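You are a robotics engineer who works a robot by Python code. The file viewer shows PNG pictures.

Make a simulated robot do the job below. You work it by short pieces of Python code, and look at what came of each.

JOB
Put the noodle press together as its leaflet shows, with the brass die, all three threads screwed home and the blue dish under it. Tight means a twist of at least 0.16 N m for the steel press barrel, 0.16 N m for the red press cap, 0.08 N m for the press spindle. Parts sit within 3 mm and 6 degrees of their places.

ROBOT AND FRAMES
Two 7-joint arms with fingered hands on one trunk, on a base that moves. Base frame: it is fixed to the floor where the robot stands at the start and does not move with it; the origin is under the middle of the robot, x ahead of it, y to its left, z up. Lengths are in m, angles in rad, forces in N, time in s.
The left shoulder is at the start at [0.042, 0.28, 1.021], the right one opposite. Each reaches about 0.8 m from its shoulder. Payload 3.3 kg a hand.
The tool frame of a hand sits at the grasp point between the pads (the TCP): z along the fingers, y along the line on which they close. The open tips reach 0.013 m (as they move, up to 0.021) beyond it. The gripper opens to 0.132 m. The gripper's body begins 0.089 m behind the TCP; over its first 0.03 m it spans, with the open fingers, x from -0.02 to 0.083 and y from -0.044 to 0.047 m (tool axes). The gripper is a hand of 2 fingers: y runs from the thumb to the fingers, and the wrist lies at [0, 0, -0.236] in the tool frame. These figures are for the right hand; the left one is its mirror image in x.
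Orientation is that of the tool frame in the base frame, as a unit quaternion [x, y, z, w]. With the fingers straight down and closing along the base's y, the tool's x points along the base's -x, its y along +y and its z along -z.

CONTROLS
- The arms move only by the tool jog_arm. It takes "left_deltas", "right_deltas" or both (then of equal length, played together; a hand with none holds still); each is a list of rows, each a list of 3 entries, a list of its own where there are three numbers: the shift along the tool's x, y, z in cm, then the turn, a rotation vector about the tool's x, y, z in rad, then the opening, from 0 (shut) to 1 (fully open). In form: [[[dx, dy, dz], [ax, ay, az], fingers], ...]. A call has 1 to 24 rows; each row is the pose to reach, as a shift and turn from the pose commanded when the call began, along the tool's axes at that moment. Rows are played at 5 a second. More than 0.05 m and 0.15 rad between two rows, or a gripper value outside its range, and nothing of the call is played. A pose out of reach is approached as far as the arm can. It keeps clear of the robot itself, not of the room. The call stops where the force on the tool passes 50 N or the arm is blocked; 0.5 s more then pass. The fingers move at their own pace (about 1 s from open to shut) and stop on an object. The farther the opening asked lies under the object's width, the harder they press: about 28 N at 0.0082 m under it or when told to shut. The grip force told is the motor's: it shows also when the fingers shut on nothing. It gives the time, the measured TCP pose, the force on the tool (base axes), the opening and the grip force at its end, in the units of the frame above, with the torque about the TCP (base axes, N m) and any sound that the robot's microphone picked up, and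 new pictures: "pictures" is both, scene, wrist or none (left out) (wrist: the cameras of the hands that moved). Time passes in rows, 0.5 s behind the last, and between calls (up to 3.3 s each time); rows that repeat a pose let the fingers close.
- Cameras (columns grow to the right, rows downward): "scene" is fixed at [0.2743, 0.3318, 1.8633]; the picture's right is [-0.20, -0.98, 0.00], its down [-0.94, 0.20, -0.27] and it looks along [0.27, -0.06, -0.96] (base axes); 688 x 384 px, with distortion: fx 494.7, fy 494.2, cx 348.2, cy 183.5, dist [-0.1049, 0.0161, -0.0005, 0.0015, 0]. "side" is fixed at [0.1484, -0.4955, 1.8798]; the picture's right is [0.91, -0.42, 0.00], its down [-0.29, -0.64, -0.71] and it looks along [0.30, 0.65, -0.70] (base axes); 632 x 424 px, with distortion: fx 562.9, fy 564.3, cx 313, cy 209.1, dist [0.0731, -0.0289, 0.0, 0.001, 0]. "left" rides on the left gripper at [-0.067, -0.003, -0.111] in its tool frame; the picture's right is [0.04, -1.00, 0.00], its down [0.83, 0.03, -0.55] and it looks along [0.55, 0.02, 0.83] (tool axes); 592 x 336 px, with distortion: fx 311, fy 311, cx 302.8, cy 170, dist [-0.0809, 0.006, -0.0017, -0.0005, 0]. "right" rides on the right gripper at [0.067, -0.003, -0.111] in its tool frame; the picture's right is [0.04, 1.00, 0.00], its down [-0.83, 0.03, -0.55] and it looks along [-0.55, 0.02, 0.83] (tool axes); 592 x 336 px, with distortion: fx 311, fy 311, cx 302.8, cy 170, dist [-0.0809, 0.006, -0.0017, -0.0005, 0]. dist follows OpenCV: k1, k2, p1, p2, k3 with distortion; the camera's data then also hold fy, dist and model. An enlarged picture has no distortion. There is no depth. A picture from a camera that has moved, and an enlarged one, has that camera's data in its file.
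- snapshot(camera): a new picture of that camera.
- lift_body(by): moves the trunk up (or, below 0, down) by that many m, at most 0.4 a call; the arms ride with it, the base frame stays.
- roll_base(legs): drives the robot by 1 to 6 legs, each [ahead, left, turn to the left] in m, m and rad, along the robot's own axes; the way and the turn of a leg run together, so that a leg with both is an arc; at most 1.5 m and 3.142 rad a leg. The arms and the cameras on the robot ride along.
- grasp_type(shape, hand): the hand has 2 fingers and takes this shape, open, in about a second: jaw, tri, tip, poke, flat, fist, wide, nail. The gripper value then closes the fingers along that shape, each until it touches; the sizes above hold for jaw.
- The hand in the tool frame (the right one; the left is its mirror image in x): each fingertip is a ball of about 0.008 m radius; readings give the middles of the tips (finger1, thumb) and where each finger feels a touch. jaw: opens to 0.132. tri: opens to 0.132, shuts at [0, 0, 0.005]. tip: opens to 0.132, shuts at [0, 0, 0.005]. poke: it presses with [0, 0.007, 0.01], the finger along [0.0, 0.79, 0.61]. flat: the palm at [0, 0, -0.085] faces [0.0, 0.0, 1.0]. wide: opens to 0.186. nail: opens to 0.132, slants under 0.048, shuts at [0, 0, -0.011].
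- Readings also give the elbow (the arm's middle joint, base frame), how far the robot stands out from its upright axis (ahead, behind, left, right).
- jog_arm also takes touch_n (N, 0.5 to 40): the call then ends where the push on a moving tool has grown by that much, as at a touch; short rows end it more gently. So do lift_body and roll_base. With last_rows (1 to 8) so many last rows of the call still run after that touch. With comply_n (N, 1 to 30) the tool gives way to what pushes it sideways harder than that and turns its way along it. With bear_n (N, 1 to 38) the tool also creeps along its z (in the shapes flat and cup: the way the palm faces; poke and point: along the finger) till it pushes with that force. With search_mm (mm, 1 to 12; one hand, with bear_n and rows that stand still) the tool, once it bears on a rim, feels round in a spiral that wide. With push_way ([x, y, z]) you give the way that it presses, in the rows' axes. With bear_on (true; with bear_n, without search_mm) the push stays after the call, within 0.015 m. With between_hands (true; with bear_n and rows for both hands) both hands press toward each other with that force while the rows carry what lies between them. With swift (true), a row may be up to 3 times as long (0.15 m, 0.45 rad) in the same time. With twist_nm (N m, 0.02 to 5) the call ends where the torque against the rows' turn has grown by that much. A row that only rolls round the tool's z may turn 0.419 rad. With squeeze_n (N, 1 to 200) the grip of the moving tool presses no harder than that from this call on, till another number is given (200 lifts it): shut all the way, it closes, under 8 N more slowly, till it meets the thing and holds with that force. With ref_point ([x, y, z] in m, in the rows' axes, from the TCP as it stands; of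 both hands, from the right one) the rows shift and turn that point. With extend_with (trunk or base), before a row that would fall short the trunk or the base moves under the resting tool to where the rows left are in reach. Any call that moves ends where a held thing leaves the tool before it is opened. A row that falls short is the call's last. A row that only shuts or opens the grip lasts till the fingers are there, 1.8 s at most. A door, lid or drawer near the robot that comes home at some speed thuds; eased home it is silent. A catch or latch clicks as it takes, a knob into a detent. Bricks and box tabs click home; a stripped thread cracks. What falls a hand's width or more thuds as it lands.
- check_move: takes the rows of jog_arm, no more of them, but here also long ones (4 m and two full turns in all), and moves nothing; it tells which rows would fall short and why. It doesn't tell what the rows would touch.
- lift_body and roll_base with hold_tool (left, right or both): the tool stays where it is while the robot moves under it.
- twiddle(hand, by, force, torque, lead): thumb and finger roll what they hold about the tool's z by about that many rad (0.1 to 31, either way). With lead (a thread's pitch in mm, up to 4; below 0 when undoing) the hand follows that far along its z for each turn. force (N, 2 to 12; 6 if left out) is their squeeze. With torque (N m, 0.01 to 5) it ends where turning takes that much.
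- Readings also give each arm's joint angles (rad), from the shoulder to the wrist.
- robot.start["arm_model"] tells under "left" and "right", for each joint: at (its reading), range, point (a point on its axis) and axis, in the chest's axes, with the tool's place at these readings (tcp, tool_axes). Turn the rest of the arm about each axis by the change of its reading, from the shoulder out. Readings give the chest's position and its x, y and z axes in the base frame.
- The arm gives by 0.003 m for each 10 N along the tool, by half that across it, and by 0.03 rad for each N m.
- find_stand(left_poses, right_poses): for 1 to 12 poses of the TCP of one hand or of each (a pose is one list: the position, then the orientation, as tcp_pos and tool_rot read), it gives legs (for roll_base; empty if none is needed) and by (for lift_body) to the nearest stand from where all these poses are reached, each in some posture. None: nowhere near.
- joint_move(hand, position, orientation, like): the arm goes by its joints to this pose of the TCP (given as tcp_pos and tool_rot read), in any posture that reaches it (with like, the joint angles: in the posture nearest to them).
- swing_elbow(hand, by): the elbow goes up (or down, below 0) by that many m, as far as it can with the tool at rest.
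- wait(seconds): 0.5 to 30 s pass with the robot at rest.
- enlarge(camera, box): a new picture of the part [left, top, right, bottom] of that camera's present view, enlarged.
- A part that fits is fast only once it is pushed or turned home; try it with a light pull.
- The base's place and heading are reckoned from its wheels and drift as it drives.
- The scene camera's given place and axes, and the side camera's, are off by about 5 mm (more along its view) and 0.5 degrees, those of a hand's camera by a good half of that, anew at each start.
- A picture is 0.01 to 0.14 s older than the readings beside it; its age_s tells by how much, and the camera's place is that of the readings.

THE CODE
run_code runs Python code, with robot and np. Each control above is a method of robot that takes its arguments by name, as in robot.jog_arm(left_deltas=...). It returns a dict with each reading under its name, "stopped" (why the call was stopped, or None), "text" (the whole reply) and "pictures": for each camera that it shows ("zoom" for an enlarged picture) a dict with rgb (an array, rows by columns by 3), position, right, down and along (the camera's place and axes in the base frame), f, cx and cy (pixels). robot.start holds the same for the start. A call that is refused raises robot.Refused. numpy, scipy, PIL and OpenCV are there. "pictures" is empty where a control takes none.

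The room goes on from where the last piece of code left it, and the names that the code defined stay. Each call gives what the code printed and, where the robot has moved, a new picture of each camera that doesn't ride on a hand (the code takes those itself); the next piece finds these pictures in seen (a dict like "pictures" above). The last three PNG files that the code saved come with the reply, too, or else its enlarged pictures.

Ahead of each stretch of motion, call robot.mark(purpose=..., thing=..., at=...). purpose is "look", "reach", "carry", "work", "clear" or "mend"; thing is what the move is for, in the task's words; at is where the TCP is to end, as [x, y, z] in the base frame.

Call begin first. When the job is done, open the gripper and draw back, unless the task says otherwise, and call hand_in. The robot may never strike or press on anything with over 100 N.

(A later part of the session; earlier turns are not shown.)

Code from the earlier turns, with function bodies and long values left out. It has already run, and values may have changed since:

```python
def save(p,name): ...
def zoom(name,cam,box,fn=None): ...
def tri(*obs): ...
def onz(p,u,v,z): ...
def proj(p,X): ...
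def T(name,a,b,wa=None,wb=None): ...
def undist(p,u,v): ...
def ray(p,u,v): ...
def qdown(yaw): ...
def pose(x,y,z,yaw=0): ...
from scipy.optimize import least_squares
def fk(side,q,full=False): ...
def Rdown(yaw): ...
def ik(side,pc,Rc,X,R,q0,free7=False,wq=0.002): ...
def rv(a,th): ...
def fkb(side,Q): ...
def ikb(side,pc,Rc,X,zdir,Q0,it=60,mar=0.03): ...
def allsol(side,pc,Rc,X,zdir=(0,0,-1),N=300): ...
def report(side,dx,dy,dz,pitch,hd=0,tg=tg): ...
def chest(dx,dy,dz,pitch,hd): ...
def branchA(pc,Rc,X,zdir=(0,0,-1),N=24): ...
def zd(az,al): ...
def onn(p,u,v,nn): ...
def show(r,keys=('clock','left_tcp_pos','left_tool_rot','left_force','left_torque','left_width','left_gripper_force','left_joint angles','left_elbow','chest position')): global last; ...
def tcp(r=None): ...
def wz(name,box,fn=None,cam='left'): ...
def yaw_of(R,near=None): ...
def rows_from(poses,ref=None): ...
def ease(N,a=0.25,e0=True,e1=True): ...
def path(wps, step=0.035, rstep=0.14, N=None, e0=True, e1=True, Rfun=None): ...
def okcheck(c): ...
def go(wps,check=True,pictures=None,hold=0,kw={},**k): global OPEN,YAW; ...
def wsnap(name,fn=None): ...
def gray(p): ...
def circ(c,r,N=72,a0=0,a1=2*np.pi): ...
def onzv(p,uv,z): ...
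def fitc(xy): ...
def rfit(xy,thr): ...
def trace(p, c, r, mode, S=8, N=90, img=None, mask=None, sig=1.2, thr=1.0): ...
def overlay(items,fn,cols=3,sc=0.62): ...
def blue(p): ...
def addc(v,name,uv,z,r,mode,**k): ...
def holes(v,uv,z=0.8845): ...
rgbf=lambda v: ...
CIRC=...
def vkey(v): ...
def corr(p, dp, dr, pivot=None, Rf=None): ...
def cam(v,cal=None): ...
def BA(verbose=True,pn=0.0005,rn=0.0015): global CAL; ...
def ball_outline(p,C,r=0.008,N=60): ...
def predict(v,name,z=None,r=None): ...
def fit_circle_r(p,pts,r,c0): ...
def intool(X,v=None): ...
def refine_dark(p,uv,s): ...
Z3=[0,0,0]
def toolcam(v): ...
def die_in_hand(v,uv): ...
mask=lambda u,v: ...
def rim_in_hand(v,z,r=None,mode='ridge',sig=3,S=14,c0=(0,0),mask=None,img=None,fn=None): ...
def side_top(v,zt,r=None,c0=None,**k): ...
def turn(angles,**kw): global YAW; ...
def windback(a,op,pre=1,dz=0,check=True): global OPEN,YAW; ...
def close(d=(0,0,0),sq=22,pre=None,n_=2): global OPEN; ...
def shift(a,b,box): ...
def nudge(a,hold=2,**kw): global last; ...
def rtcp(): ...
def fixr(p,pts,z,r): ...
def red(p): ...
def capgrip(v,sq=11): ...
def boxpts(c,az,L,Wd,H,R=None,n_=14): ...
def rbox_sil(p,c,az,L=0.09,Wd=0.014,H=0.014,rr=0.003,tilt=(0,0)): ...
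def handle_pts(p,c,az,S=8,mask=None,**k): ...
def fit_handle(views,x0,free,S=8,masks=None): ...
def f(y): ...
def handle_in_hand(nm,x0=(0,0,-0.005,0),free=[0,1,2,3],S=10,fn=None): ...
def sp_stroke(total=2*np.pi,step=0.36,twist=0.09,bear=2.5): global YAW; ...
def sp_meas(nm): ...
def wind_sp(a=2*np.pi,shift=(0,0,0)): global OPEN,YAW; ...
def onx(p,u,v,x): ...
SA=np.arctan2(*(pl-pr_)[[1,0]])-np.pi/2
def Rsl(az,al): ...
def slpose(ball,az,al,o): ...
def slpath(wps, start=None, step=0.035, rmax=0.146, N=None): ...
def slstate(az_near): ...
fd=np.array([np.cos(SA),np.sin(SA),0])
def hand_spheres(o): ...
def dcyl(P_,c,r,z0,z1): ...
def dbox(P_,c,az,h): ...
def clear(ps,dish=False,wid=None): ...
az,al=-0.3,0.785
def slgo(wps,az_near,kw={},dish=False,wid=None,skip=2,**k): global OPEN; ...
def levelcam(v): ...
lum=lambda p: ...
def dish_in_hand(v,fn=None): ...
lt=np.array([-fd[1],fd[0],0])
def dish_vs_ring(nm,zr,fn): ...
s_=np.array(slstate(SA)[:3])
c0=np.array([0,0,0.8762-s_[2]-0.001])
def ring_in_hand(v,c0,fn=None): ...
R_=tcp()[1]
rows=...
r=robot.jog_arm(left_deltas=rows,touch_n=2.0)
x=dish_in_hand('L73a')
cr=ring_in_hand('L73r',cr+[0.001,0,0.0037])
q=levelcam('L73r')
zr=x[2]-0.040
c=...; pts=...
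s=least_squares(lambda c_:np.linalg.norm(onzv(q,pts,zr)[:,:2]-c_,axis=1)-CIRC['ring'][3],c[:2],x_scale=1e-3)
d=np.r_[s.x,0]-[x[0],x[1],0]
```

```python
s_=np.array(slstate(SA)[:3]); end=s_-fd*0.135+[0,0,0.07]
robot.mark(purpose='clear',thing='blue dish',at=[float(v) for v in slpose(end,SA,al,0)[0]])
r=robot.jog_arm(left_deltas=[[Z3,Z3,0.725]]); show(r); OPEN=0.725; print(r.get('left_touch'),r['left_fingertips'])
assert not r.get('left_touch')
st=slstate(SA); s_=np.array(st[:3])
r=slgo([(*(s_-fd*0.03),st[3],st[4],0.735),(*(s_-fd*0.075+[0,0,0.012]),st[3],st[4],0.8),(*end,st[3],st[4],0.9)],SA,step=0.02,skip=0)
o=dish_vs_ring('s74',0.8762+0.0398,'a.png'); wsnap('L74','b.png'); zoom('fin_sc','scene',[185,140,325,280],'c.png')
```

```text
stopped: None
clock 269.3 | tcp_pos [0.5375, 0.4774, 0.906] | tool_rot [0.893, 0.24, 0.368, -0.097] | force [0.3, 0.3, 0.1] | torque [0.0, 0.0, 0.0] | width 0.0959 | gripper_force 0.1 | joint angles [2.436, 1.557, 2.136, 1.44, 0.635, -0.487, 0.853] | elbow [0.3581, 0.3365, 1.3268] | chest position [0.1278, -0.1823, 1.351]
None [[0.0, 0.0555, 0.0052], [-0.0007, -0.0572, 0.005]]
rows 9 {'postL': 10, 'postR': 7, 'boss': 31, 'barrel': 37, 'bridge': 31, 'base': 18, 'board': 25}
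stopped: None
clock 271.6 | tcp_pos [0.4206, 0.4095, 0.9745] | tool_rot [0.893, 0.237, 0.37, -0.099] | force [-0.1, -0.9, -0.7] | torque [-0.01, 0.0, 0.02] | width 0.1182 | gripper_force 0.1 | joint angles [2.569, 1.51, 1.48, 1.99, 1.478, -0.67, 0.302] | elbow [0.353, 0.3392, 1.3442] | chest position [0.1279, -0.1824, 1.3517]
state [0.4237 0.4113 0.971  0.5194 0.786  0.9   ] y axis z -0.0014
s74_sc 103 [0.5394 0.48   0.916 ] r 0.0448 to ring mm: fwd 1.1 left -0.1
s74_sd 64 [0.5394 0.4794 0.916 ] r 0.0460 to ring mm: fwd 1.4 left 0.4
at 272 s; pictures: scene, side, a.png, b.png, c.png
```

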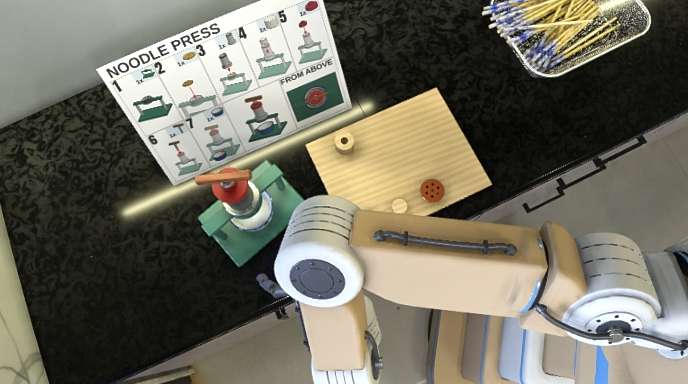

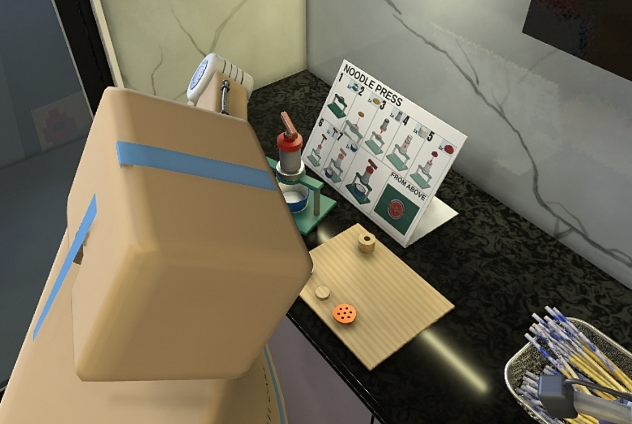

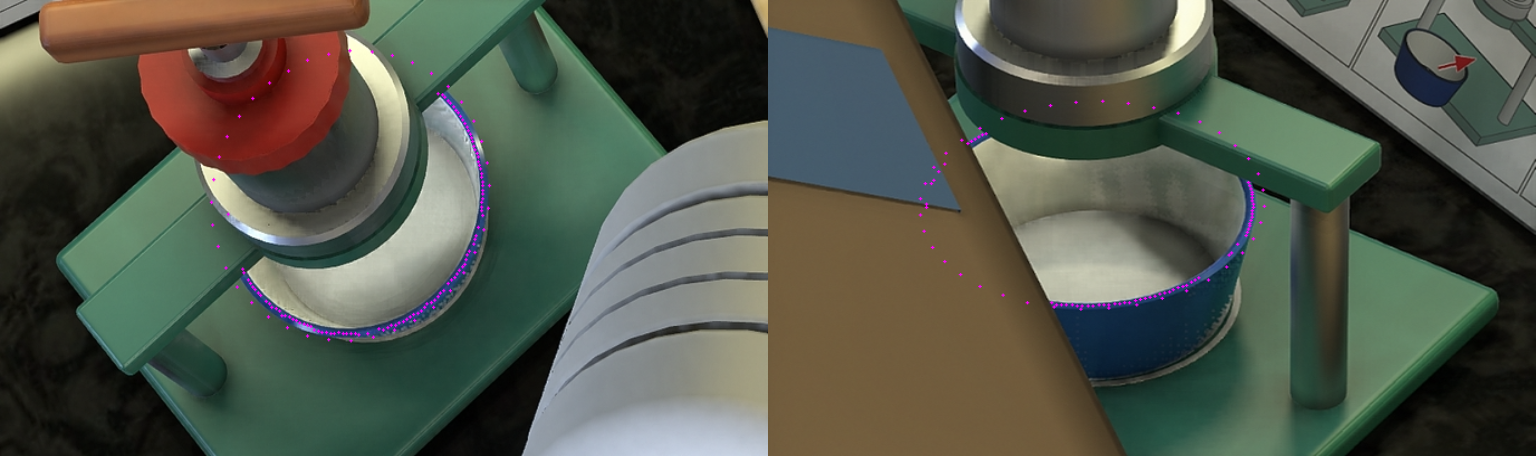

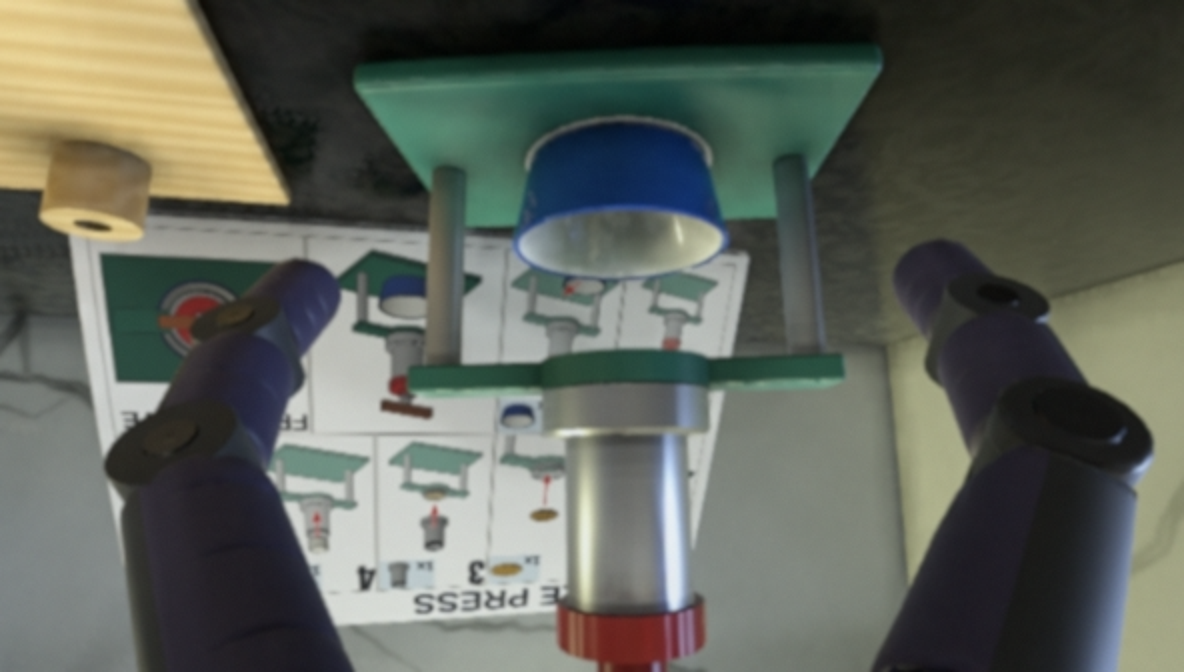

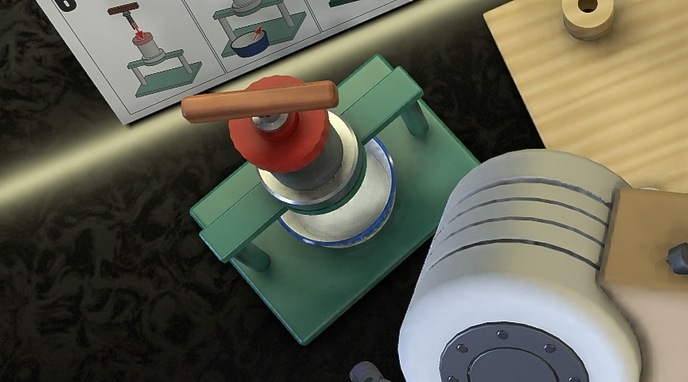

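Request:
hand_in()

```text
Handed in.
```

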